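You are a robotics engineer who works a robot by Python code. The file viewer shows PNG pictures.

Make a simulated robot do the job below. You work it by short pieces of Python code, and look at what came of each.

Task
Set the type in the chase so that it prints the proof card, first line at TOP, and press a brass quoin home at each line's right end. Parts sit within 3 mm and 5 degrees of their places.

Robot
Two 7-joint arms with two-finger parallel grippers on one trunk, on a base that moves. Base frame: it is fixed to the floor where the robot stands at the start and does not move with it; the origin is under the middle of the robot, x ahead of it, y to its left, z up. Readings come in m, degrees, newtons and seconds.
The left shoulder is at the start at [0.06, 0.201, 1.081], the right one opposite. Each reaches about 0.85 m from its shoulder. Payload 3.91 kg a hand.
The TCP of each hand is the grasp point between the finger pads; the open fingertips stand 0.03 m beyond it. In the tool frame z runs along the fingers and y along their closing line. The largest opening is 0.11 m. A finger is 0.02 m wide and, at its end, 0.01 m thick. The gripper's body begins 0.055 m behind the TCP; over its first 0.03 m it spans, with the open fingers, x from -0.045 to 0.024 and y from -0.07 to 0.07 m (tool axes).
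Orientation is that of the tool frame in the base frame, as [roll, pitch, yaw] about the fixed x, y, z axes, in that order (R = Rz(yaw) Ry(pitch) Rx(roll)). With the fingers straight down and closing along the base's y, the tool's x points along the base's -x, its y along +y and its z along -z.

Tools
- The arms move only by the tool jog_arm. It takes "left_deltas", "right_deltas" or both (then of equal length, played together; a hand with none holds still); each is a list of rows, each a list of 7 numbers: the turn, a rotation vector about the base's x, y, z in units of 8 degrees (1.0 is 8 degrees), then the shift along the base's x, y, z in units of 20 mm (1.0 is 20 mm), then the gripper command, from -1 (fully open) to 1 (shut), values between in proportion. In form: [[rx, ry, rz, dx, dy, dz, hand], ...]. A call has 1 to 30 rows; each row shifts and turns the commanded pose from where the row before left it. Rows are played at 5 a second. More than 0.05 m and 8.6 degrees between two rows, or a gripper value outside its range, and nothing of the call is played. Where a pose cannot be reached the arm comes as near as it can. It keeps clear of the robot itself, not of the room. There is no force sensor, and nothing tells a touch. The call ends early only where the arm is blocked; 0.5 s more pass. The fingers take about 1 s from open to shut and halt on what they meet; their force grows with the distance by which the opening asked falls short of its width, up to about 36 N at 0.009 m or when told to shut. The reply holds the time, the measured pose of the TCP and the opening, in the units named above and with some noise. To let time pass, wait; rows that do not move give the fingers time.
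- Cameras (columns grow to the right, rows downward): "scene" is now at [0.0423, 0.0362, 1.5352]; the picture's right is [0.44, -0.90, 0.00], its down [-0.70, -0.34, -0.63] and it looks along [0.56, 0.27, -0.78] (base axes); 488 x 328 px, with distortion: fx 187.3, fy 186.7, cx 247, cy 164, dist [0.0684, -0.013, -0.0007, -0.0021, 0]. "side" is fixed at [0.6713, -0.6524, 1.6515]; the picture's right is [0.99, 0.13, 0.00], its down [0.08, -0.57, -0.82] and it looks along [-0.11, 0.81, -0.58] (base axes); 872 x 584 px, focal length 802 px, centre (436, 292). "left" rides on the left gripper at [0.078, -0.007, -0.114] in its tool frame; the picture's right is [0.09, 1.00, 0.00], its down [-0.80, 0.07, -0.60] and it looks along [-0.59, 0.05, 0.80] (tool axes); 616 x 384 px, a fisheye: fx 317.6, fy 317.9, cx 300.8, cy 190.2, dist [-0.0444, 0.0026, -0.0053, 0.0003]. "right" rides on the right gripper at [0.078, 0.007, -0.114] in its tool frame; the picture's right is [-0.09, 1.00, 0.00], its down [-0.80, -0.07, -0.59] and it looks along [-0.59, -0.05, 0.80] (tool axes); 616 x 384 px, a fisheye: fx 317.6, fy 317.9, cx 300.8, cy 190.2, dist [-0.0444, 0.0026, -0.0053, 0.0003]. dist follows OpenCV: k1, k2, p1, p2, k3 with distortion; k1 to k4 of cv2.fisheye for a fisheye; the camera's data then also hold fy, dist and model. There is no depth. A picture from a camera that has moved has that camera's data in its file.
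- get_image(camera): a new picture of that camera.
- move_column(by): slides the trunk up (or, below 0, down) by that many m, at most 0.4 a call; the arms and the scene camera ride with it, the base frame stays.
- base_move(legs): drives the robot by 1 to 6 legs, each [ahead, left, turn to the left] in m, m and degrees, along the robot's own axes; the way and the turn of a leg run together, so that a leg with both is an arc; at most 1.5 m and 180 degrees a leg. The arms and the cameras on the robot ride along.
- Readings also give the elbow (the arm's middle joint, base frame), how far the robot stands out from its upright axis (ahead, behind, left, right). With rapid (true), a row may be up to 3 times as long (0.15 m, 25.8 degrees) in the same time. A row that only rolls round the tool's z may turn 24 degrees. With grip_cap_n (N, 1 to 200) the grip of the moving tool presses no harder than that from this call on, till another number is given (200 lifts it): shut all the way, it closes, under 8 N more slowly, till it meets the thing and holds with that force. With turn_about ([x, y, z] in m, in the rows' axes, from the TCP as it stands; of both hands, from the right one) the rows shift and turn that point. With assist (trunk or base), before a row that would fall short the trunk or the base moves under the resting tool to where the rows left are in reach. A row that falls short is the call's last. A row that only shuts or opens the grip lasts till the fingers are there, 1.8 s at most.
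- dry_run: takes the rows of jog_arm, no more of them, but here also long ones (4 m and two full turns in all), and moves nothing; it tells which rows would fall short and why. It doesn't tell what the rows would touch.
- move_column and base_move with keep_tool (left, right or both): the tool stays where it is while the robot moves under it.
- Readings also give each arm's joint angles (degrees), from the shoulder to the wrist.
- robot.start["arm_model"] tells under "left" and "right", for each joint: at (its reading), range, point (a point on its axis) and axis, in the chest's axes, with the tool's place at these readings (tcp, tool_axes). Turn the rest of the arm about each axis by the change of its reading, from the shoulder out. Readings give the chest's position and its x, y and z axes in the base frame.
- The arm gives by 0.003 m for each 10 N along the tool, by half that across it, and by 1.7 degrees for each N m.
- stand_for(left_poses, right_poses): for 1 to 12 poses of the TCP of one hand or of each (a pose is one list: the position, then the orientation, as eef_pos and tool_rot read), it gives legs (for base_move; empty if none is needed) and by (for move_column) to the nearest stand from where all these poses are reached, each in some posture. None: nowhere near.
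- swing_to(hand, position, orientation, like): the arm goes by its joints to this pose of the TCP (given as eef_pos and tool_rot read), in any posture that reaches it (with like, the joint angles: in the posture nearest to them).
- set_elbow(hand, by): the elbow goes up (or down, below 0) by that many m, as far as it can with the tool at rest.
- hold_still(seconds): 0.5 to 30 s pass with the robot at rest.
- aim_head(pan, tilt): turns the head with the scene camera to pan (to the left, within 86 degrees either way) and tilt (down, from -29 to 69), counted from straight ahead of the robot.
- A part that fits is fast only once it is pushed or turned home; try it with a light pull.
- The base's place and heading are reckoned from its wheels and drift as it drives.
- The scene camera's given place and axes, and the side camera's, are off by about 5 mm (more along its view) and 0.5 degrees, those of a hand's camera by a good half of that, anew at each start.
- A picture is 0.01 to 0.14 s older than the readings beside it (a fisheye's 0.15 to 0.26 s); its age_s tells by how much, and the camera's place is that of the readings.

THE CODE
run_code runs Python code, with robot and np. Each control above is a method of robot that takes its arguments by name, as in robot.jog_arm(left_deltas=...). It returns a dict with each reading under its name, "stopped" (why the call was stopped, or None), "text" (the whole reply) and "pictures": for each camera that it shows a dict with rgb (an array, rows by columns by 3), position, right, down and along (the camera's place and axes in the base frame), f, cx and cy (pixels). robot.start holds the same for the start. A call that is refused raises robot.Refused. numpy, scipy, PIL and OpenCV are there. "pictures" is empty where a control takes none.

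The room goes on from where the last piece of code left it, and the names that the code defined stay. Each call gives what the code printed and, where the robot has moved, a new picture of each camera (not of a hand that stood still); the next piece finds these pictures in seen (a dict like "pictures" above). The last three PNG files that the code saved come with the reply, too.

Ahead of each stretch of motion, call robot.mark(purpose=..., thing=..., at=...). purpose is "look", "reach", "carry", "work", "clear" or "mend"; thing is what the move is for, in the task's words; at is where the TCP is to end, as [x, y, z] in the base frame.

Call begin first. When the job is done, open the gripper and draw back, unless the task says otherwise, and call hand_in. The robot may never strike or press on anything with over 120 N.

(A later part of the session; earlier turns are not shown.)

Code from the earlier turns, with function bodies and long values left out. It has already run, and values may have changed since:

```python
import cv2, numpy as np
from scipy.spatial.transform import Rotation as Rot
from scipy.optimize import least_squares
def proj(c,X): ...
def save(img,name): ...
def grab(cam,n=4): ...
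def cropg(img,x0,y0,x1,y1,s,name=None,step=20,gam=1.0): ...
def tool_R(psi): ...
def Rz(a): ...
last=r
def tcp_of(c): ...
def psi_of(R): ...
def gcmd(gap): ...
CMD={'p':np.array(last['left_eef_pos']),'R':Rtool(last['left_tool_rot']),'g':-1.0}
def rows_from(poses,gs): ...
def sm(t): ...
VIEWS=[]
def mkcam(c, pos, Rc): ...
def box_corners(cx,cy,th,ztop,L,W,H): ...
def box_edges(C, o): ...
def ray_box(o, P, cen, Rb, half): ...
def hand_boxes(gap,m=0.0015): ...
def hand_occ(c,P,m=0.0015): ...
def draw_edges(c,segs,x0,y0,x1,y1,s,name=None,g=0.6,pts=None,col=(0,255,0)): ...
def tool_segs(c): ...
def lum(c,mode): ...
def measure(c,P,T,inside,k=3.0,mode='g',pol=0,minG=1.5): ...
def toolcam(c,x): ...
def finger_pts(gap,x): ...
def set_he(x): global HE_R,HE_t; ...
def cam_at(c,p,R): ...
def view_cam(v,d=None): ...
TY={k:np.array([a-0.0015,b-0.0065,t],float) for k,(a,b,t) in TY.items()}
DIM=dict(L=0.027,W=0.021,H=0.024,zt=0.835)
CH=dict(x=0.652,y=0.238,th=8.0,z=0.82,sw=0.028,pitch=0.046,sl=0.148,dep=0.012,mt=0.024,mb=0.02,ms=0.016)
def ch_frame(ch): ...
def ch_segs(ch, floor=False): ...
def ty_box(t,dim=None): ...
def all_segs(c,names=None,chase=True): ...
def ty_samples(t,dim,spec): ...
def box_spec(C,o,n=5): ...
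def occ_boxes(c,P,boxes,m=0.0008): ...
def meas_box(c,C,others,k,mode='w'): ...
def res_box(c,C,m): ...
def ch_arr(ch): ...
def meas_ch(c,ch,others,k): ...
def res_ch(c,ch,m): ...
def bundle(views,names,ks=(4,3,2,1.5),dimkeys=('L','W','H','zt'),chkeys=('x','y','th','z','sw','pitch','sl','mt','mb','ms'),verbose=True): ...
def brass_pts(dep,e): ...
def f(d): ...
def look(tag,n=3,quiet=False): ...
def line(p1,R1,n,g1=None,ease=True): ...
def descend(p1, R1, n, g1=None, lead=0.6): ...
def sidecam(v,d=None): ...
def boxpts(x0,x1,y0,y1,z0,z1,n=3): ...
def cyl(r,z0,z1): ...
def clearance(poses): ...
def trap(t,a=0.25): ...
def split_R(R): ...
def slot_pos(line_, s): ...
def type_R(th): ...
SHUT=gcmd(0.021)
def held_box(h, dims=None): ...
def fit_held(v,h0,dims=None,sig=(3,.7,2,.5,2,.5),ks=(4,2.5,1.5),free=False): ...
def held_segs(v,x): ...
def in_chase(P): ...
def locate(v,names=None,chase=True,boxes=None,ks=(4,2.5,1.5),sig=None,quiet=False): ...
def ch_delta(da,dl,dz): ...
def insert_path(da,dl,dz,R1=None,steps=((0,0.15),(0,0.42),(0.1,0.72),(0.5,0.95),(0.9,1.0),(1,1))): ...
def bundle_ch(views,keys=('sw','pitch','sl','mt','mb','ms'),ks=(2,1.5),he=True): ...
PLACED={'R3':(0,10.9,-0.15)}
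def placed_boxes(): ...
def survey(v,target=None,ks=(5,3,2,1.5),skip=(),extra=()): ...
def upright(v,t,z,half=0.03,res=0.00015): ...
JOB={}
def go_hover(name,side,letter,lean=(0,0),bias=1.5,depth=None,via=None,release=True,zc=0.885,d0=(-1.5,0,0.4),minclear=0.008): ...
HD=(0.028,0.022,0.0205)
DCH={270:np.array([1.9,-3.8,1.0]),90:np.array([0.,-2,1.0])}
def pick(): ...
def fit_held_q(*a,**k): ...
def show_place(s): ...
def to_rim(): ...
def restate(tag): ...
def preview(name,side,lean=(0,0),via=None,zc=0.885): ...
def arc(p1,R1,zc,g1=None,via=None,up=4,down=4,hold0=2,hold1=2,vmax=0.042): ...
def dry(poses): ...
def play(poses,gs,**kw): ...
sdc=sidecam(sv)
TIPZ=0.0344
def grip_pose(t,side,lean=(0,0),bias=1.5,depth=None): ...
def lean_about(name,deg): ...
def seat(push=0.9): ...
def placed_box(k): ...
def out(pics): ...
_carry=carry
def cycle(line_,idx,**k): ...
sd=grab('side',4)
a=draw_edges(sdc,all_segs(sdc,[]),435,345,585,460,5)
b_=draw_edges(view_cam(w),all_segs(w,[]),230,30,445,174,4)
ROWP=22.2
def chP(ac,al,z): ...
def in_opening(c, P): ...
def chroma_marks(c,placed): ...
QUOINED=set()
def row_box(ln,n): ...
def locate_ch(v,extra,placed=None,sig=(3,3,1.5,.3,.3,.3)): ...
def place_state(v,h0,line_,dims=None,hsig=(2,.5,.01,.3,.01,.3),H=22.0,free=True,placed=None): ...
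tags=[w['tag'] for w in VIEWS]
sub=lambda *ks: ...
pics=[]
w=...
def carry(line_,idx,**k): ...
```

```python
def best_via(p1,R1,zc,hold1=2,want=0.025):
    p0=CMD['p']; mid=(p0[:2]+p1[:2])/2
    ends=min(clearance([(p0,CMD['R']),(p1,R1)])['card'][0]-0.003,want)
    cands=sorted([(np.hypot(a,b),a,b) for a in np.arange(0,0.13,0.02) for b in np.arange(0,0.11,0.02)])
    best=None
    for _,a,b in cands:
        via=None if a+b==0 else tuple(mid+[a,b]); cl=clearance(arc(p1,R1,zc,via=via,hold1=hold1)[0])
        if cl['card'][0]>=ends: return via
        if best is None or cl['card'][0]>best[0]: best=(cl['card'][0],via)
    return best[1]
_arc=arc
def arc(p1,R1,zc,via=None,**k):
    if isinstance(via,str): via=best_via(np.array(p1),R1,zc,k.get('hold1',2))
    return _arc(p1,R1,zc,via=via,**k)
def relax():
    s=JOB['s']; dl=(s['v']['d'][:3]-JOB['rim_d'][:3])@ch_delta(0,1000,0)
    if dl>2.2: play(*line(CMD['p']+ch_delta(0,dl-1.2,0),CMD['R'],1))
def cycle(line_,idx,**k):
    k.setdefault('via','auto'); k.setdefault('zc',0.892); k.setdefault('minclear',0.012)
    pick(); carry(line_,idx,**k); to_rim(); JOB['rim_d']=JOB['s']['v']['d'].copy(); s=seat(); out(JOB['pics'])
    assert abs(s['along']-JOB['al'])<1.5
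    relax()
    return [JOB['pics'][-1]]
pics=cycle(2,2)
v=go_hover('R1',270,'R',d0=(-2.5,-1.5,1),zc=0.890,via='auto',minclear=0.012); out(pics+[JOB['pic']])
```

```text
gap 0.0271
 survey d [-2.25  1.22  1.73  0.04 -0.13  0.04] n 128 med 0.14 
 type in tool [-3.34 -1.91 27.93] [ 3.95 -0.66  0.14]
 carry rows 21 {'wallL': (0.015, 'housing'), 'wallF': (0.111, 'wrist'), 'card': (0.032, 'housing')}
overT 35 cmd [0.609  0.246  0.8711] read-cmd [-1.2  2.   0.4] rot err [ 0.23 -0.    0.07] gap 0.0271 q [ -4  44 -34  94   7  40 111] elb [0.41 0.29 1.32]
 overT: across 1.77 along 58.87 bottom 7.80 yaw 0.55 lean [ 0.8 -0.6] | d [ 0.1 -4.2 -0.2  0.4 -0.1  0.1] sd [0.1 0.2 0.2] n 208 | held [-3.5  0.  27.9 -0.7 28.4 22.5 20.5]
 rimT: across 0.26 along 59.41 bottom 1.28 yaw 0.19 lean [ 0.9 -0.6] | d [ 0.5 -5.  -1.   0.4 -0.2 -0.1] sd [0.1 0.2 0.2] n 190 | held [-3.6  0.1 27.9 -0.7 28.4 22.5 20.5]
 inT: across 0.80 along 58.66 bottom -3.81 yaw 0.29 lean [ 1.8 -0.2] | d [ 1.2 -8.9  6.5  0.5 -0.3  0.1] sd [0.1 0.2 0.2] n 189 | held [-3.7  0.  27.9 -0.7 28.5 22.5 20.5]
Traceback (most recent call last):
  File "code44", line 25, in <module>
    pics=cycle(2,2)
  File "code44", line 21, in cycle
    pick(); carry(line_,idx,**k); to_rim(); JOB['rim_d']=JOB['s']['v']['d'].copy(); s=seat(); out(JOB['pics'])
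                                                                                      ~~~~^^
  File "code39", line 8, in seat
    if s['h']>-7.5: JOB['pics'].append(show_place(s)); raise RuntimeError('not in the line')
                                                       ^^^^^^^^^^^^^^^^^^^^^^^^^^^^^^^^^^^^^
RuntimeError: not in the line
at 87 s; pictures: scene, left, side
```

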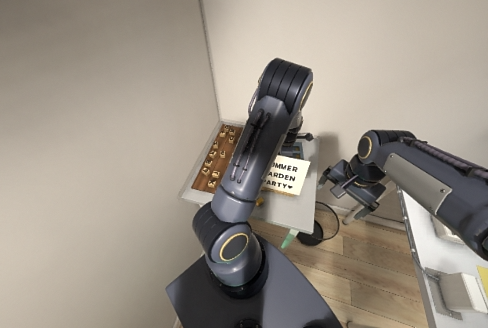

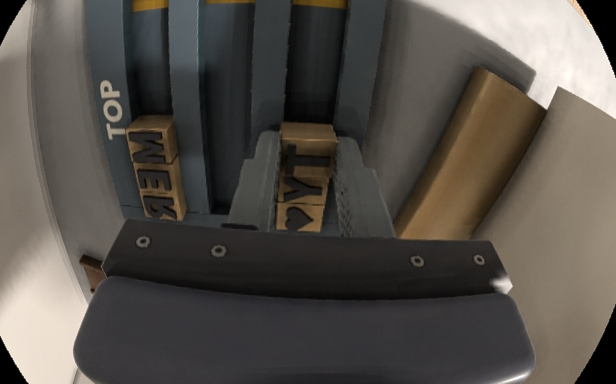

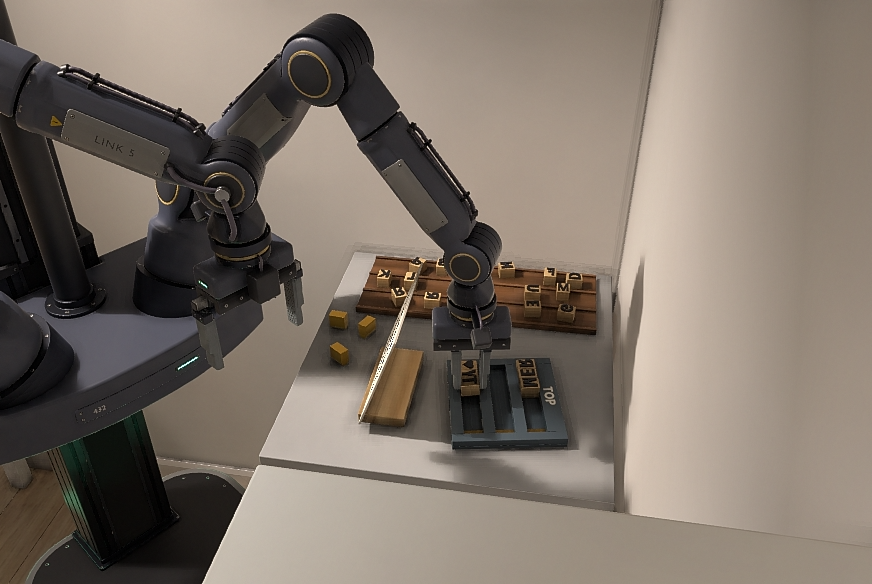

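```python
s=JOB['s']; v=s['v']; vr=VIEWS[-2]
a=draw_edges(view_cam(v),s['S']+all_segs(v,[]),250,90,370,230,6,pts=s['pts'])
b_=cropg(v['rgb'],250,90,370,230,6,gam=0.55)
save(np.hstack([a,b_]),'a.png')
sd=grab('side',4); sdc['rgb']=sd['rgb']
C=held_segs(v,s['x'])[1]
save(np.hstack([cropg(sd['rgb'],440,355,500,410,12,gam=0.6),cropg(vr['rgb'],250,90,370,200,6,gam=0.55)]),'b.png')
print(last['text'])
```

```text
clock: 87.3
left_eef_pos: [0.6069, 0.2478, 0.8614]
left_tool_rot: [-179.6, -0.9, -81.7]
left_finger_gap: 0.0276
left_joint angles: [-2.9, 45.1, -32.8, 94.0, 7.2, 38.0, 109.4]
left_elbow: [0.4122, 0.2947, 1.3073]
right_eef_pos: [0.3501, 0.0879, 1.046]
right_tool_rot: [180.0, -0.1, 143.3]
right_finger_gap: 0.11
right_joint angles: [-56.6, 37.9, -16.3, 93.7, -5.3, 63.5, 45.4]
right_elbow: [0.0708, 0.048, 1.3919]
left joints allow a turn about the tool's z of: [330.0, -90.0]
trunk travel left (down, up): [-0.525, 0.065]
robot x, y, heading: [0.0139, 0.2565, -36.6]
stands out: [0.565, 0.287, 0.409, 0.298]
chest position: [0.0116, 0.2541, 1.0806]
chest axes: [[0.8013, -0.5983, -0.001], [0.5983, 0.8013, 0.0002], [0.0007, -0.0007, 1.0]]
head pan, tilt: [49.9, 53.9]
at 87 s; pictures: a.png, b.png
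```

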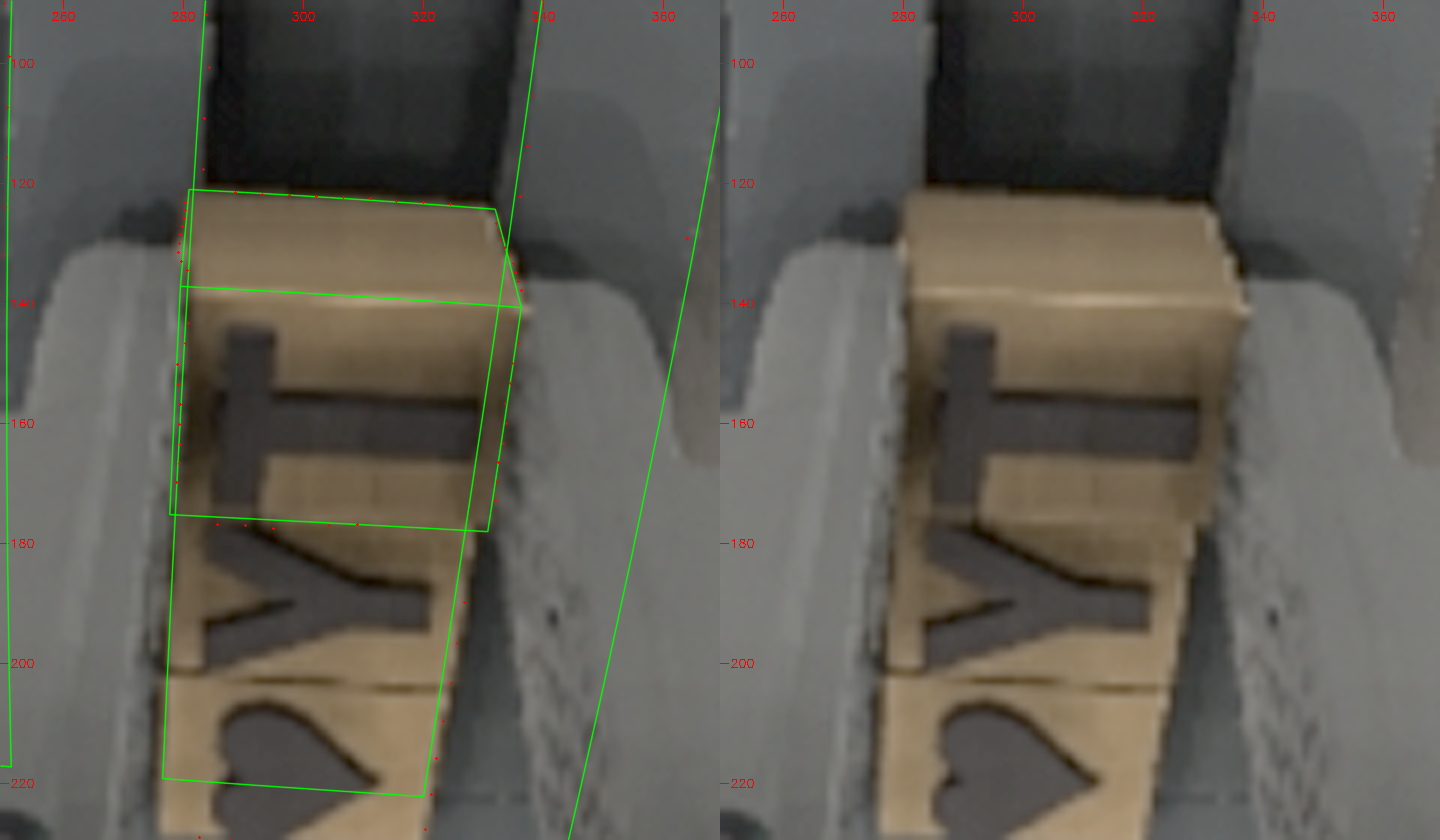

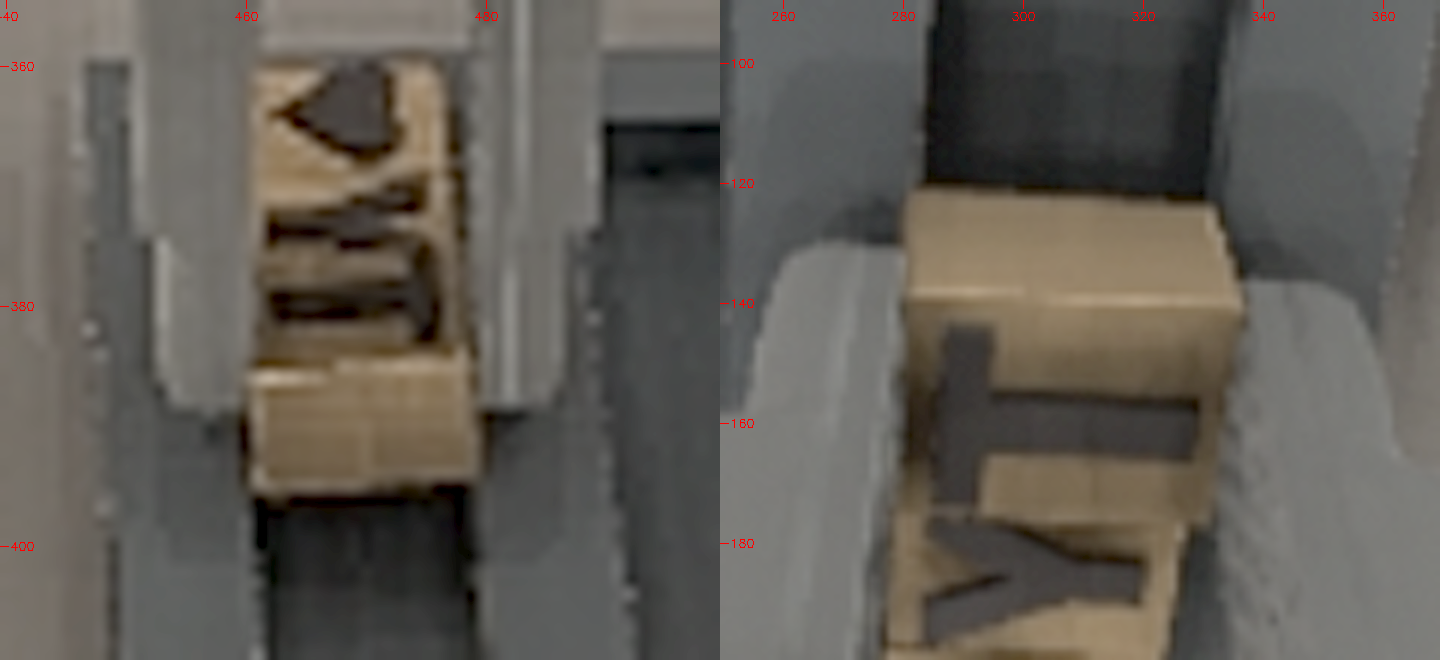

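```python
robot.mark(purpose="mend",thing="type T caught on the rim",at=list(map(float,CMD['p']+ch_delta(-0.6,3.3,9.5))))
play(*line(CMD['p']+ch_delta(-0.6,3.3,9.5),CMD['R'],3))
v=look('liftT',4,quiet=True); v['d']=VIEWS[-3]['d'].copy(); print(v['gap'])
h=JOB['s']['x'][:6].copy()
s=place_state(v,h,2,hsig=(2,1.5,.01,4,.01,1)); print(s['x'])
for w in (VIEWS[-4],VIEWS[-3],VIEWS[-2]):
    s_=place_state(w,JOB['h0'],2,hsig=(2,1.5,.01,4,.01,1)); print(s_['x'])
JOB['s']=s
draw_edges(view_cam(v),s['S']+all_segs(v,[]),255,95,365,195,9,'a.png',pts=s['pts']);
```

```text
0.0276
 liftT: across 0.41 along 57.26 bottom -2.02 yaw 0.29 lean [ 6.3 -0.5] | d [ 0.1 -4.6 -1.3  0.3 -0.1 -0.1] sd [0.1 0.3 0.2] n 184 | held [-3.7  0.6 27.9 -0.7 28.6 23.1 20. ]
[-3.6978  0.6276 27.9277  6.194  -0.6564 -0.7103 28.5879 23.0769 19.964 ]
 overT: across 2.37 along 58.95 bottom 7.76 yaw 0.60 lean [ 3.5 -0.6] | d [ 0.2 -4.2 -0.3  0.4 -0.1  0.1] sd [0.1 0.2 0.2] n 209 | held [-3.4  0.4 27.9 -0.7 28.4 22.8 19.9]
[-3.444   0.3775 27.9283  3.2859 -0.6564 -0.488  28.3692 22.8377 19.8916]
 rimT: across 0.71 along 59.49 bottom 1.28 yaw 0.44 lean [ 3.1 -0.6] | d [ 0.5 -5.  -1.   0.4 -0.2 -0.1] sd [0.1 0.2 0.2] n 190 | held [-3.5  0.4 27.9 -0.7 28.3 23.  19.9]
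[-3.5431  0.4119 27.9283  3.0135 -0.6564 -0.8301 28.342  23.0007 19.9053]
 inT: across 1.34 along 58.56 bottom -3.81 yaw 0.11 lean [ 4.4 -0.2] | d [ 1.2 -8.9  6.5  0.5 -0.3  0.1] sd [0.1 0.2 0.2] n 189 | held [-3.8  0.4 27.9 -0.7 28.6 23.2 20.1]
[-3.7734  0.3835 27.9283  3.6401 -0.6565 -0.6019 28.5504 23.1863 20.0769]
at 88 s; pictures: scene, side, a.png
```

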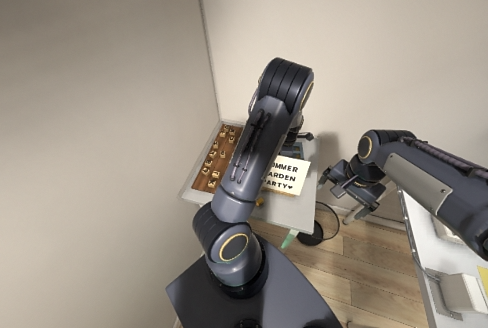

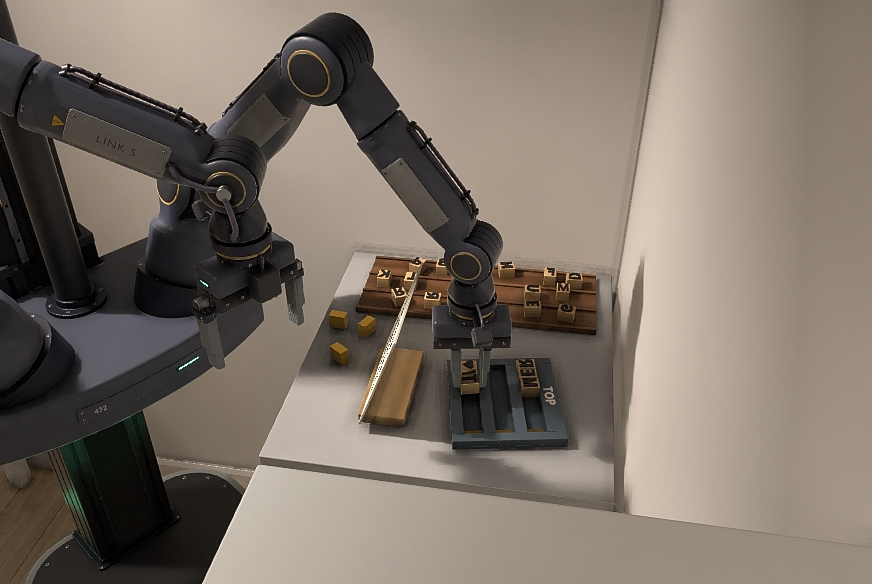

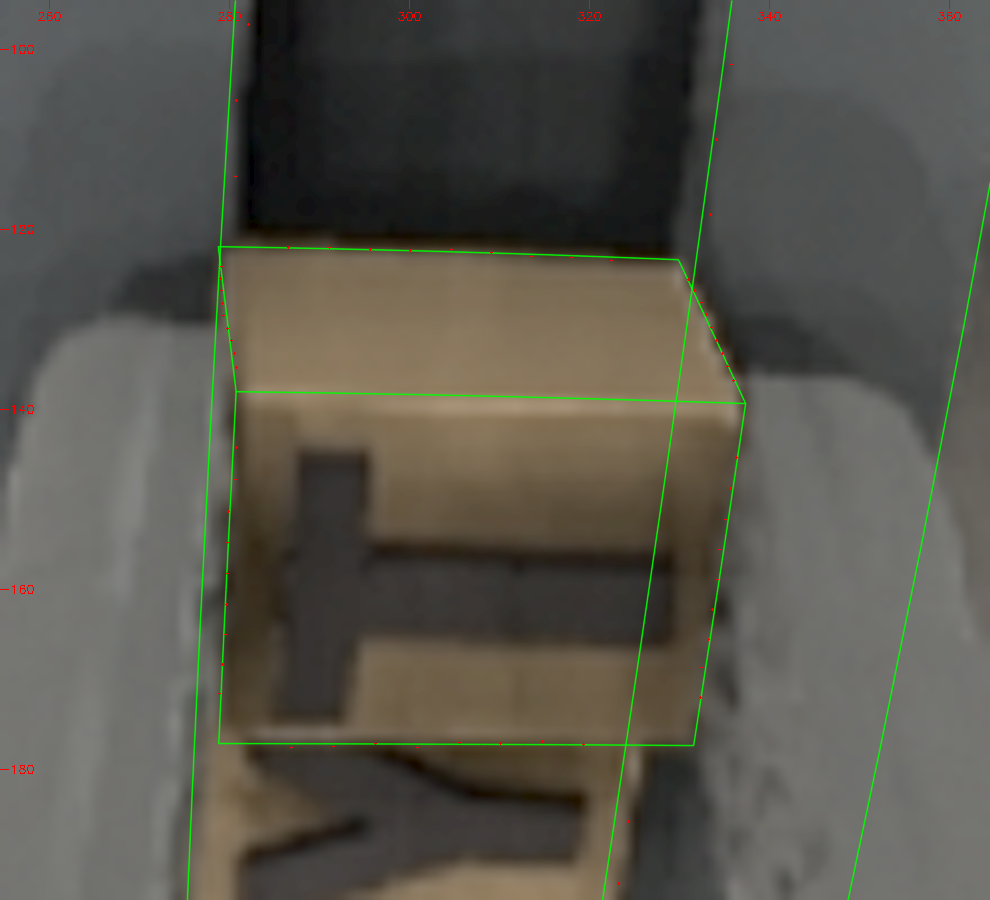

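```python
def upright_move(s,da,dl,dz,n=3,frac=1.0):
    v=s['v']; C=held_segs(v,s['x'])[1]; dn=C[4:].mean(0)-C[:4].mean(0); dn/=np.linalg.norm(dn)
    ax=np.cross(dn,[0,0,-1.]); Rc=Rz(-s['yaw'])@Rot.from_rotvec(ax*frac).as_matrix()
    piv=C[4:].mean(0)-v['d'][:3]/1000
    return piv+Rc@(CMD['p']-piv)+ch_delta(da,dl,dz),Rc@CMD['R']
p1,R1=upright_move(s,-0.4,1.0,2.5); print(clearance([(p1,R1)]))
play(*line(p1,R1,3))
v=look('upT',4,quiet=True); v['d']=VIEWS[-2]['d'].copy(); print(v['gap'])
s=place_state(v,s['x'][:6],2,hsig=(2,1.5,.01,4,.01,1)); print(s['x']); JOB['s']=s
draw_edges(view_cam(v),s['S']+all_segs(v,[]),255,95,365,195,9,'a.png',pts=s['pts']);
```

```text
{'wallL': (0.331, 'wrist'), 'wallF': (0.153, 'wrist'), 'card': (0.046, 'housing')}
0.0276
 upT: across 0.75 along 58.43 bottom 0.83 yaw 0.17 lean [1.1 0.3] | d [-0.  -4.6 -1.   0.3 -1.2  0.3] sd [0.1 0.2 0.2] n 177 | held [-3.7  0.6 27.9 -0.7 28.7 23.1 19.7]
[-3.7057  0.5923 27.9277  6.2661 -0.6564 -0.6517 28.7325 23.097  19.7029]
at 89 s; pictures: scene, left, side, a.png
```

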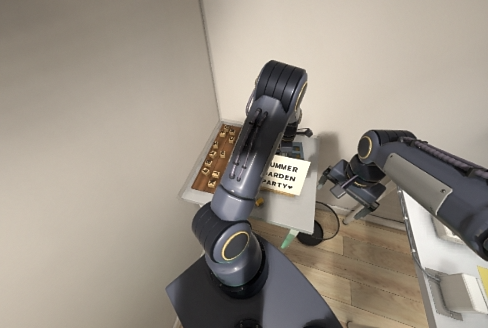

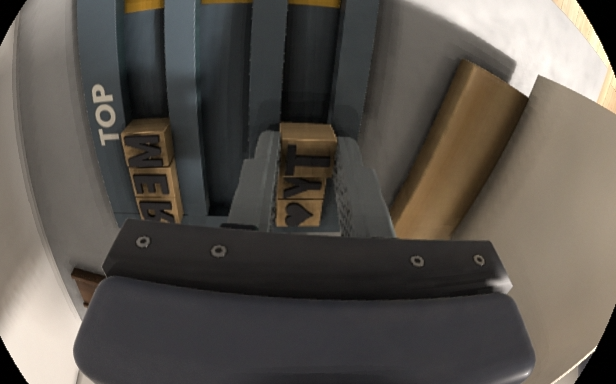

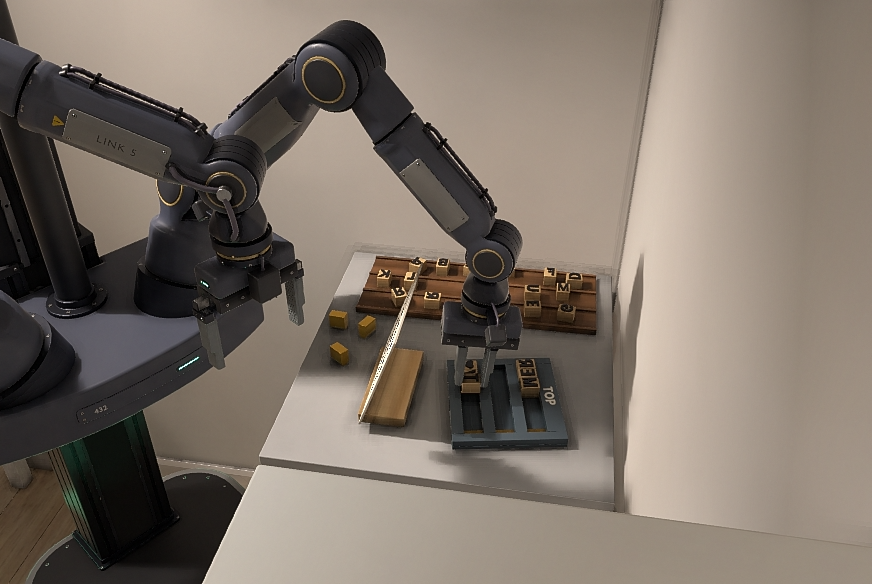

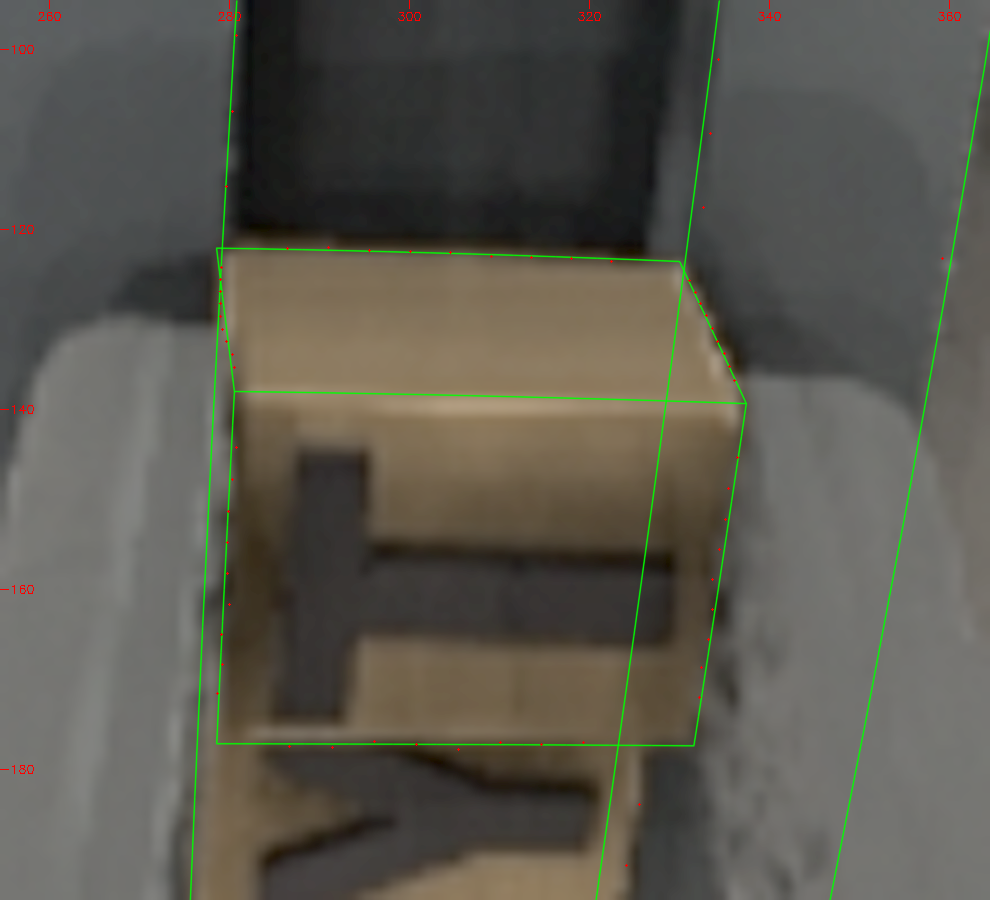

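```python
def fit_held(v,h0,dims=None,sig=(3,.7,2,.5,2,.5),ks=(4,2.5,1.5),free=False,dsig=None):
    tc=cam_at(v,np.zeros(3),np.eye(3))
    f_=v['rgb'].astype(np.float32); tc['_Lc']=f_[...,0]-f_[...,2]
    h=np.array(h0,float); d0=np.array(dims)*1000; x=np.r_[h,d0]
    dsig=np.array(dsig or ((0.1,0.5,0.7) if free else (0.03,0.03,0.03)))
    for k in ks:
        C=held_box(x[:6],tuple(x[6:]/1000)); E=[(2,3,'s'),(4,5,'s'),(0,4,'s'),(1,5,'s'),(1,2,'f'),(3,0,'f')]
        i=np.repeat([e[0] for e in E],11); j=np.repeat([e[1] for e in E],11); K=np.repeat([e[2] for e in E],11); a=np.tile(np.linspace(.12,.88,11),len(E))
        P=C[i]*(1-a[:,None])+C[j]*a[:,None]; T=C[j]-C[i]; T/=np.linalg.norm(T,axis=1,keepdims=True)
        uv,n,ok,g=measure(tc,P,T,C.mean(0),k,'c',-1,minG=2.0)
        w=np.select([K=='s',K=='f'],[1,0.4],0)*np.clip(g/6,0.2,1)
        m=dict(spec=(i[ok],j[ok],a[ok]),uv=uv[ok],n=n[ok],w=w[ok])
        def f(x):
            r=res_box(tc,held_box(x[:6],tuple(x[6:]/1000)),m)/0.4
            return np.r_[np.sign(r)*np.sqrt(2*np.log1p(r*r/2)),(x[:6]-h)/np.array(sig),(x[6:]-d0)/dsig]
        s=least_squares(f,x); x=s.x
    return x,m['uv']
HD=(0.02815,0.0224,0.0202)
tags=[w['tag'] for w in VIEWS]
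for tag,h in (('overR3',[-1.4,.2,23.8,0,0,0]),('overE1',[-2,.2,23.5,0,.2,0]),('overM1',[1.6,.2,20.3,0,0,0]),('overheart',[-1.2,.2,26.7,0,5.1,0]),('overY',[1.3,.2,26.75,0,7.3,0]),('overT',[-3.4,.2,27.9,3,-.7,0]),('upT',[-3.4,.2,27.9,6,-.7,0])):
    print(tag,h[2],fit_held(VIEWS[tags.index(tag)],h,HD,sig=(2,1,3,3,.01,.7),free=True)[0].round(2))
s=place_state(v,s['x'][:6],2,hsig=(2,1,3,3,.01,.7)); JOB['s']=s
```

```text
overR3 23.8 [-1.4   0.13 23.46 -0.48  0.   -0.25 28.15 22.45 20.07]
overE1 23.5 [-1.72  0.23 23.1   1.03  0.2  -0.02 28.16 22.4  19.73]
overM1 20.3 [ 1.9   0.   19.71  0.01  0.    0.05 28.16 22.39 20.11]
overheart 26.7 [-1.21  0.21 26.72  0.31  5.1  -0.65 28.15 22.58 20.09]
overY 26.75 [ 1.78  0.13 26.01  0.19  7.3  -0.27 28.16 22.43 20.03]
overT 27.9 [-2.67  0.25 26.55  3.25 -0.7  -0.28 28.16 22.55 19.83]
upT 27.9 [-2.01  0.32 24.85  6.11 -0.7  -0.25 28.18 22.57 19.6 ]
 upT: across 1.15 along 59.96 bottom 3.69 yaw 0.03 lean [0.8 0.3] | d [-0.  -4.6 -1.   0.3 -1.2  0.3] sd [0.1 0.2 0.2] n 177 | held [-2.1  0.4 25.1 -0.7 28.2 22.6 19.6]
at 89 s; pictures: none, as the robot has not moved
```

```python
def restate(tag):
    v=look(tag+JOB['name'],quiet=True); v['d']=JOB['s']['v']['d'].copy(); x=JOB['s']['x']
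    s=place_state(v,x[:6],JOB['line'],dims=tuple(x[6:]/1000),hsig=(.5,.3,.15,.4,.01,.2),free=False,H=JOB.get('H',22.0)); JOB['s']=s; return s
def lean_of(s):
    C=held_segs(s['v'],s['x'])[1]; dn=C[4:].mean(0)-C[:4].mean(0); return np.degrees(np.hypot(dn[0],dn[1])/-dn[2])
def to_rim(tol=0.35):
    s=JOB['s']
    p1,R1=upright_move(s,-s['across'],JOB['start']+3-s['along'],2.0-s['h'],frac=1.0 if lean_of(s)>1.5 else 0)
    play(*descend(p1,R1,3))
    s=restate('rim')
    for i in range(2):
        if abs(s['across'])<=tol: break
        play(*line(CMD['p']+ch_delta(-s['across'],0,min(0,1.5-s['h'])),Rz(-s['yaw'])@CMD['R'],1)); s=restate('rim')
    assert abs(s['across'])<=0.45 and abs(s['yaw'])<1 and lean_of(s)<2
def seat(push=0.9):
    s=JOB['s']; x=s['x']
    tipdepth=TIPZ*1000-x[2]+10*abs(np.sin(np.radians(x[4])))+20*abs(np.sin(np.radians(x[3])))
    hb=max(-11.2,tipdepth+1.2-22)
    r=play(*insert_path(-0.7*s['across'],JOB['al']-push-s['along'],hb-s['h'],steps=((0,0.2),(0.1,0.55),(0.45,0.87),(0.85,1),(1,1)))); assert not r['stopped']
    s=restate('in')
    if s['h']>-6.5: JOB['pics'].append(show_place(s)); raise RuntimeError('not in the line')
    if s['along']>JOB['al']+1.0:
        play(*line(CMD['p']+ch_delta(0,JOB['al']-0.2-s['along'],0.4 if s['h']<-11.6 else 0),CMD['R'],2)); s=restate('in')
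    JOB['pics'].append(show_place(s))
    PLACED[JOB['name']]=(JOB['line'],s['along'],s['across'])
    return s
def pick():
    name,side=JOB['name'],JOB['side']; hv=JOB['hv']
    p,R=grip_pose(TY[name],side,JOB['lean'],JOB['bias'],JOB['depth'])
    dyaw=psi_of(hv['R'])-psi_of(hv['cmd_R'])
    tgt=p-hv['d'][:3]/1000; Rc=Rz(-dyaw)@R
    P,G=descend(tgt,Rc,4,lead=0.5); r=play(P+[P[-1]],G+[SHUT]); assert not r['stopped']
    v=look('closed'+name,quiet=True); v['d']=hv['d'].copy()
    t=TY.pop(name); JOB['t']=t
    assert 0.0255<v['gap']<0.029, v['gap']
    if any(np.linalg.norm(TY[k][:2]-t[:2])<0.12 for k in TY): survey(v,None,extra=[ty_box(t)])
    else: v['p']=v['cmd_p']+v['d'][:3]/1000; v['R']=v['Rg']
    h=v['R'].T@(np.r_[t[:2],DIM['zt']]-v['p'])*1000
    rv=np.degrees(Rot.from_matrix(v['R'].T@tool_R((t[2]+side)%360)).as_rotvec())
    print(' gap',v['gap'],'type in tool',h.round(2),rv.round(2))
    JOB['h0']=np.array([h[0],0.2,h[2]-0.4,rv[0],rv[1],0])
def carry(line_,idx,via='auto',gap=4.5,hov=8.0,minclear=0.012,zc=0.892):
    side=JOB['side']; h0=JOB['h0']; JOB.update(line=line_,idx=idx)
    hR=Rot.from_rotvec(np.radians(h0[3:])).as_matrix()@tool_R(side).T
    Rp=type_R(CH['th'])@hR.T
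    prev=[a for l,a,_ in PLACED.values() if l==line_]; assert len(prev)==idx
    JOB['al']=11.1+22.2*idx+(0.3 if side==90 else 0); start=max(max(prev)+22.2 if prev else 0,JOB['al'])+gap
    pp=slot_pos(line_,start/1000)+[0,0,(hov+22)/1000]-Rp@h0[:3]/1000-DCH[side]/1000
    path=arc(pp,Rp,zc,via=via); cl=clearance(path[0]+[(pp+ch_delta(0,-gap-1,-hov-12),Rp)]); print(' carry rows',len(path[0]),cl)
    assert min(x[0] for x in cl.values())>=minclear
    robot.mark(purpose="carry",thing="type %s to line %d"%(JOB['letter'],line_+1),at=list(map(float,pp+ch_delta(0,-gap,-hov-11))))
    r=play(*path); assert not r['stopped']
    v=look('over'+JOB['name'],quiet=True); v['d'][:3]=DCH[side]; assert 0.0255<v['gap']<0.029
    s=place_state(v,h0,line_,hsig=(1.5,.7,1.0,2,.01,.5)); JOB['s']=s; JOB['start']=start-gap; DCH[side]=v['d'][:3].copy(); JOB['pics']=[show_place(s)]
    assert abs(s['across'])<6 and s['npts']>50
    return s
JOB['al']=55.5; JOB['start']=55.5
to_rim(); JOB['rim_d']=JOB['s']['v']['d'].copy(); s=seat(); out([JOB['pics'][-1]])
```

```text
rimT: across 0.61 along 58.80 bottom 2.46 yaw -0.39 lean [-0.2  0. ] | d [ 1.3 -4.9 -0.5  0.5 -0.3 -0. ] sd [0.1 0.3 0.2] n 173 | held [-2.1  0.3 25.1 -0.7 28.2 22.6 19.6]
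 rimT: across 0.08 along 58.81 bottom 1.75 yaw -0.04 lean [-0.2  0. ] | d [ 1.4 -4.8 -0.3  0.5 -0.3 -0.2] sd [0.1 0.3 0.2] n 175 | held [-2.1  0.3 25.1 -0.7 28.2 22.6 19.6]
 inT: across 0.11 along 56.29 bottom -10.69 yaw 0.02 lean [0.  0.6] | d [ 1.6 -6.3 -1.6  0.1 -0.4 -0.2] sd [0.1 0.3 0.2] n 151 | held [-2.2  0.4 25.1 -0.7 28.2 22.6 19.6]
at 92 s; pictures: scene, left, side, a.png
```

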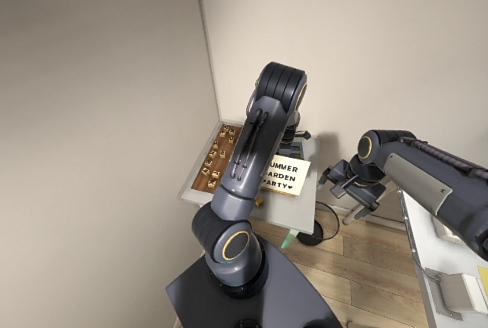

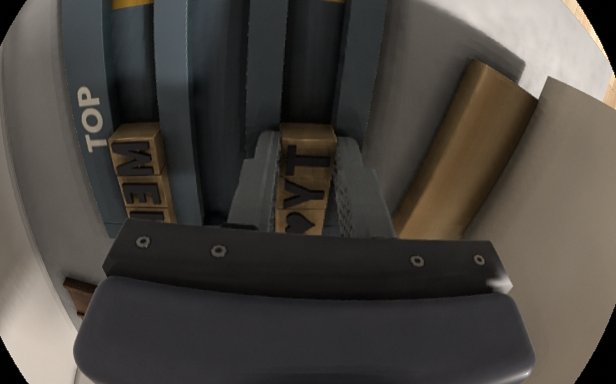

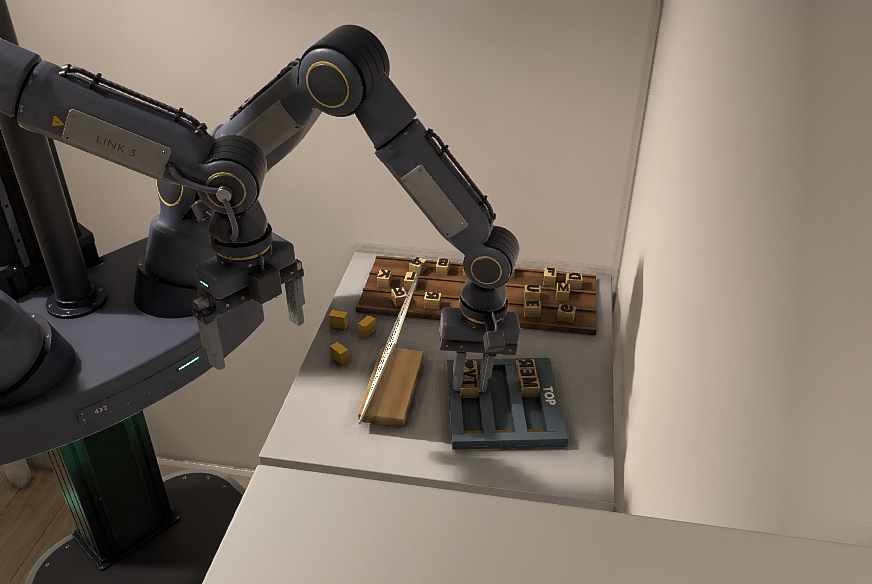

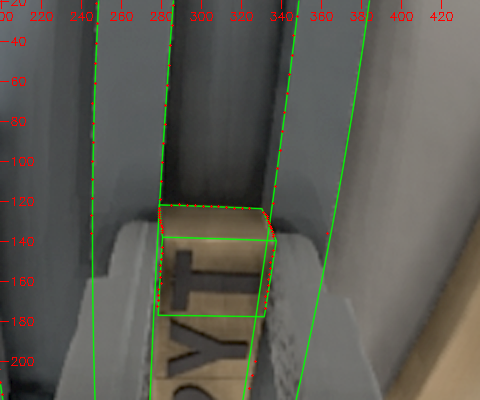

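```python
v=go_hover('R1',270,'R',d0=(-2.5,-1.5,1),zc=0.890,via='auto',minclear=0.012); out([JOB['pic']])
```

```text
R1 rows 15 {'wallL': (0.115, 'housing'), 'wallF': (0.156, 'wrist'), 'card': (0.025, 'housing')}
hoverR1 43 cmd [0.4591 0.4745 0.8725] read-cmd [-0.7  3.2  1.8] rot err [0.04 0.11 0.05] gap 0.0383 q [ 34  16 -23 126 -13  22  19] elb [0.34 0.46 1.37]
 survey d [-4.29 -1.47  1.98 -0.01 -0.02  0.05] n 64 med 0.18 ('R1', array([  0.4605,   0.4746, -64.7956]), 'moved', array([ 0.5, -0.1, -1.7]), 'pts', 30)
at 96 s; pictures: scene, left, side, a.png
```

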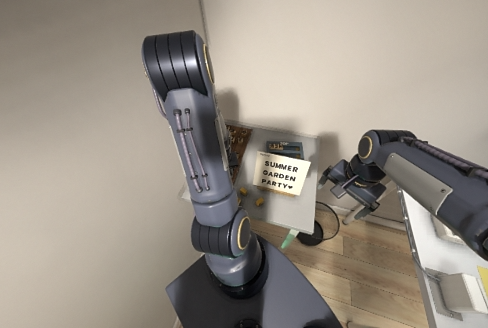

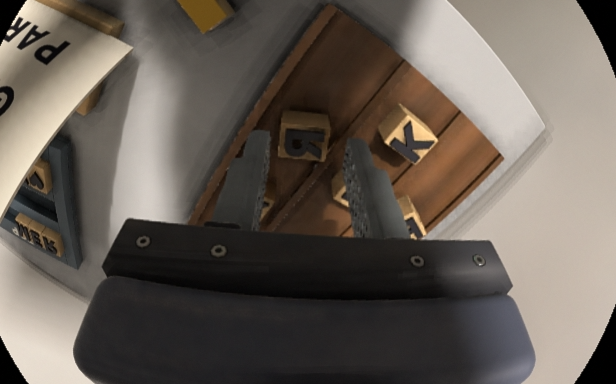

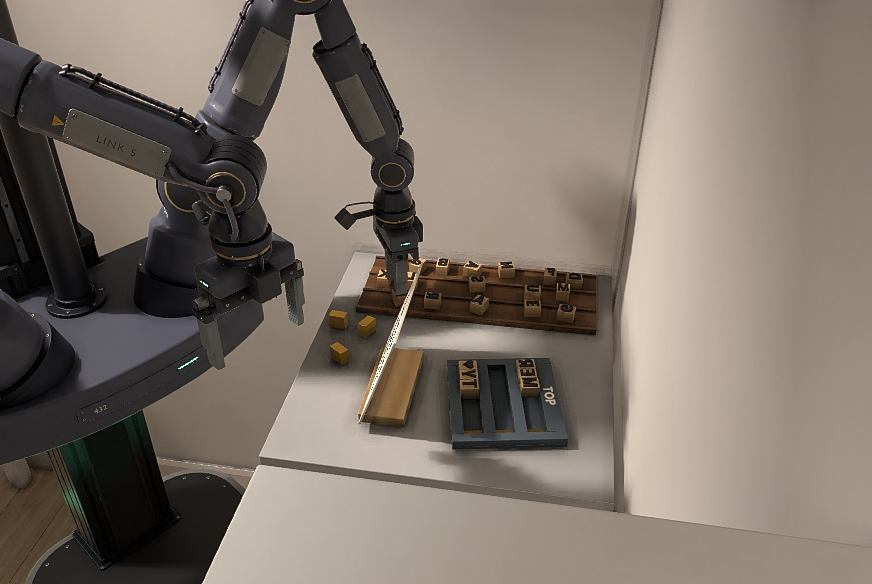

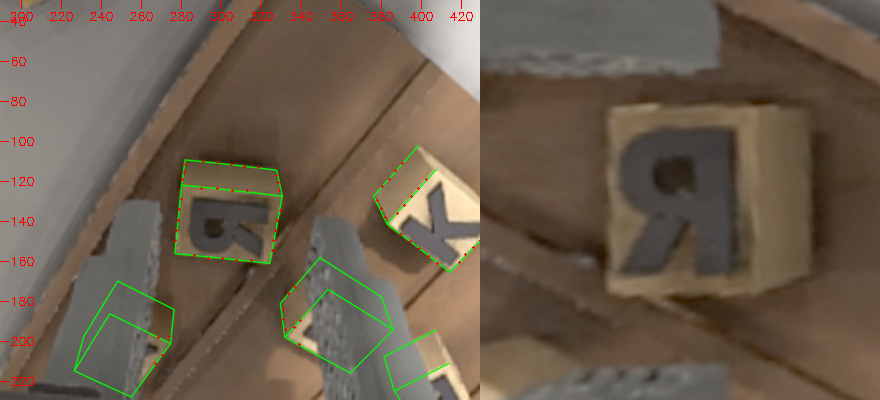

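```python
pics=cycle(2,3)
v=go_hover('A1',90,'A',d0=(-2.5,-0.5,1),zc=0.890,via='auto',minclear=0.012); out(pics+[JOB['pic']])
```

```text
survey d [-3.48 -1.23  0.18  0.02 -0.02  0.04] n 28 med 0.11 
 gap 0.0268 type in tool [-3.02  0.11 25.41] [0.01 0.11 0.09]
 carry rows 16 {'wallL': (0.111, 'housing'), 'wallF': (0.168, 'housing'), 'card': (0.025, 'cam')}
 overR1: across -0.42 along 82.54 bottom 5.55 yaw 0.41 lean [0.1 0.1] | d [-0.4 -4.6 -2.3 -0.1 -0.5 -0.3] sd [0.2 0.2 0.3] n 197 | held [-3.8  0.1 25.4  0.1 28.1 22.6 20.4]
 rimR1: across -0.10 along 80.74 bottom 2.07 yaw 0.02 lean [-0.  0.] | d [-0.6 -3.9 -2.2 -0.2 -0.4 -0.2] sd [0.1 0.2 0.3] n 195 | held [-3.8  0.2 25.4  0.1 28.1 22.6 20.4]
 inR1: across 1.31 along 79.56 bottom -3.83 yaw 0.11 lean [1.7 0.5] | d [ 0.2 -6.5  5.1 -0.1 -0.7 -0.1] sd [0.1 0.2 0.3] n 193 | held [-4.1  0.1 25.4  0.1 28.1 22.6 20.4]
Traceback (most recent call last):
  File "code51", line 2, in <module>
    pics=cycle(2,3)
  File "code44", line 21, in cycle
    pick(); carry(line_,idx,**k); to_rim(); JOB['rim_d']=JOB['s']['v']['d'].copy(); s=seat(); out(JOB['pics'])
                                                                                      ~~~~^^
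  File "code49", line 22, in seat
    if s['h']>-6.5: JOB['pics'].append(show_place(s)); raise RuntimeError('not in the line')
                                                       ^^^^^^^^^^^^^^^^^^^^^^^^^^^^^^^^^^^^^
RuntimeError: not in the line
at 103 s; pictures: scene, left, side
```

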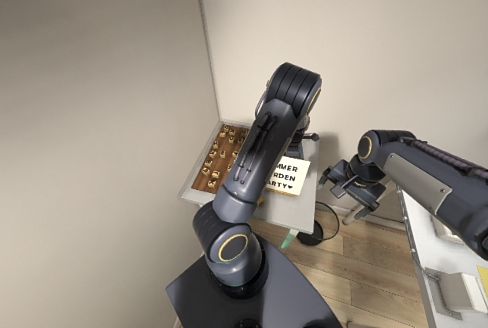

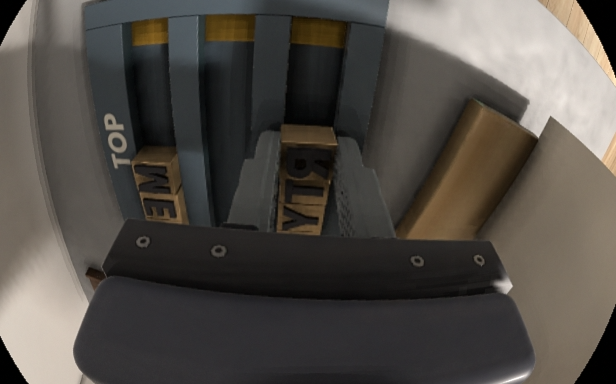

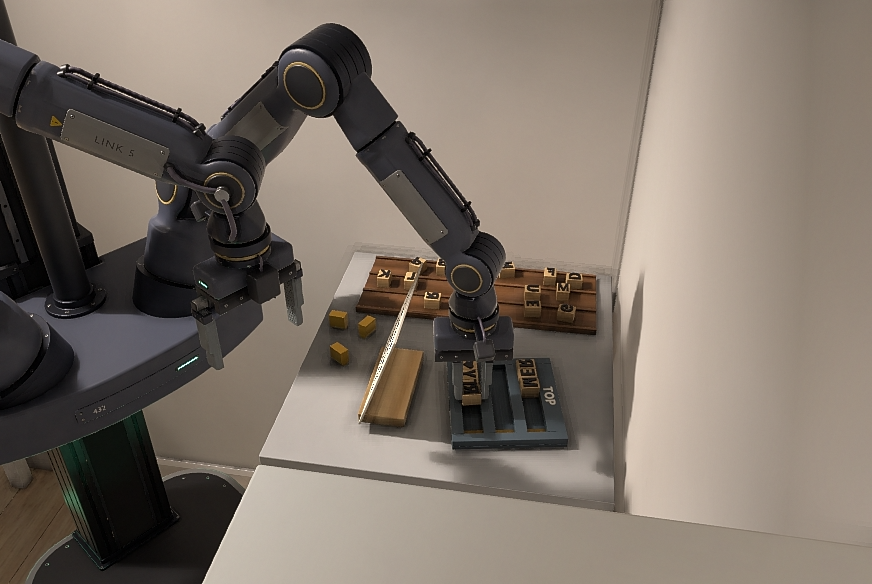

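```python
s=JOB['s']; v=s['v']; vr=VIEWS[-2]
for w in VIEWS[-3:]:
    print(w['tag'],w['gap'],'read-cmd',((w['read_p']-w['cmd_p'])*1000).round(1),fit_held(w,JOB['h0'],HD,sig=(2,1,3,3,2,.7),free=True)[0].round(2), np.round(w['q'],1))
a=draw_edges(view_cam(v),s['S']+all_segs(v,[]),260,100,360,200,7,pts=s['pts'])
b_=cropg(v['rgb'],260,100,360,200,7,gam=0.55)
save(np.hstack([a,b_]),'a.png')
sd=grab('side',4); sdc['rgb']=sd['rgb']
C=held_segs(v,s['x'])[1]
save(np.hstack([draw_edges(sdc,all_segs(sdc,[])+[(C[i],C[j]) for i,j in ((0,1),(0,4),(1,5),(4,5))],445,370,495,420,14),cropg(vr['rgb'],260,100,360,200,7,gam=0.55)]),'b.png')
```

```text
overR1 0.027 read-cmd [-0.3  1.1  0.3] [-4.29  0.19 25.74 -0.13  1.73 -0.45 28.13 22.59 20.24] [ -6.7  47.  -34.2  90.7   7.5  41.9 113.7]
rimR1 0.027 read-cmd [-0.4  1.3 -0.5] [-4.34  0.17 25.77 -0.45  1.71 -0.37 28.13 22.61 20.36] [ -6.2  47.2 -33.9  90.7   7.5  41.5 112.9]
inR1 0.0276 read-cmd [ 0.4 -0.4  8.5] [-3.7   0.33 24.72  3.37  0.27 -0.18 28.14 22.59 20.16] [ -5.2  47.8 -33.4  90.8   8.   40.2 112.1]
at 103 s; pictures: a.png, b.png
```

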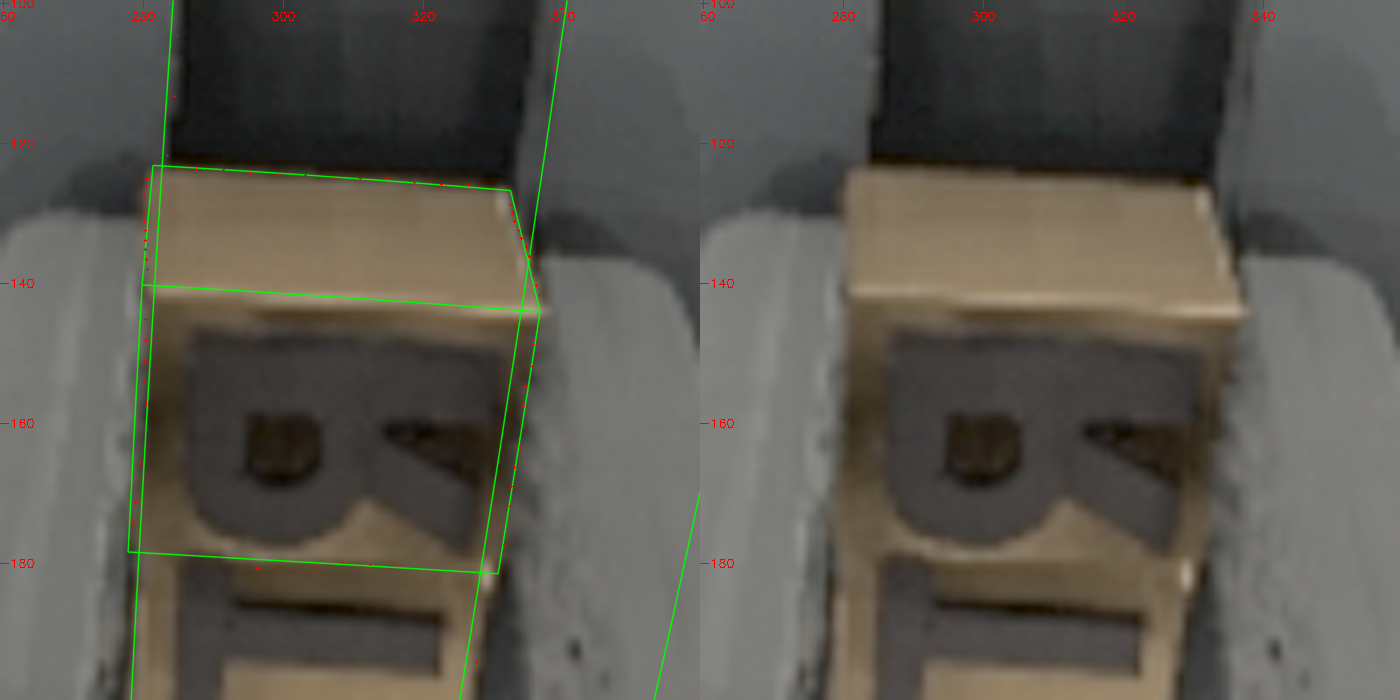

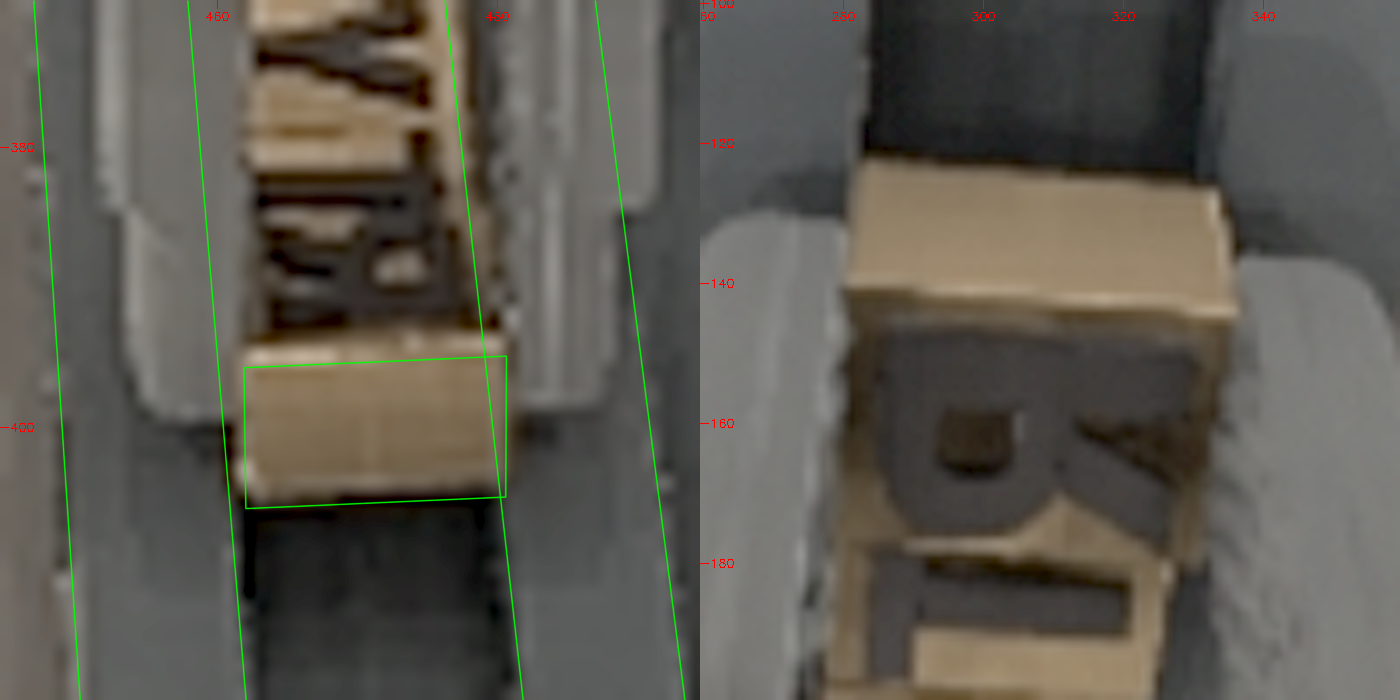

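```python
robot.mark(purpose="mend",thing="type R caught on the rim",at=list(map(float,CMD['p']+ch_delta(0.3,2.6,8.8))))
p0=CMD['p'].copy()
play([(p0+ch_delta(0.6,1.3,3.5),CMD['R']),(p0+ch_delta(0.9,2.6,7.0),CMD['R']),(p0+ch_delta(0.6,2.8,9.0),CMD['R'])],[CMD['g']]*3)
JOB['H']=20.0
v=look('liftR1',4,quiet=True); v['d']=VIEWS[-3]['d'].copy(); print(v['gap'])
s=place_state(v,JOB['s']['x'][:6],2,hsig=(2,1,2,3,.01,.7),H=20.0); print(s['x'].round(2)); JOB['s']=s
draw_edges(view_cam(v),s['S']+all_segs(v,[]),260,100,360,200,7,'a.png',pts=s['pts']);
```

```text
0.0275
 liftR1: across 2.98 along 78.47 bottom -0.86 yaw 0.30 lean [2.9 0.2] | d [ 0.9 -2.6 -3.3 -0.1 -0.6 -0. ] sd [0.1 0.2 0.2] n 193 | held [-4.   0.4 25.   0.1 28.1 22.6 20.3]
[-4.01  0.38 25.    2.68  0.11 -0.57 28.15 22.61 20.28]
at 104 s; pictures: scene, side, a.png
```

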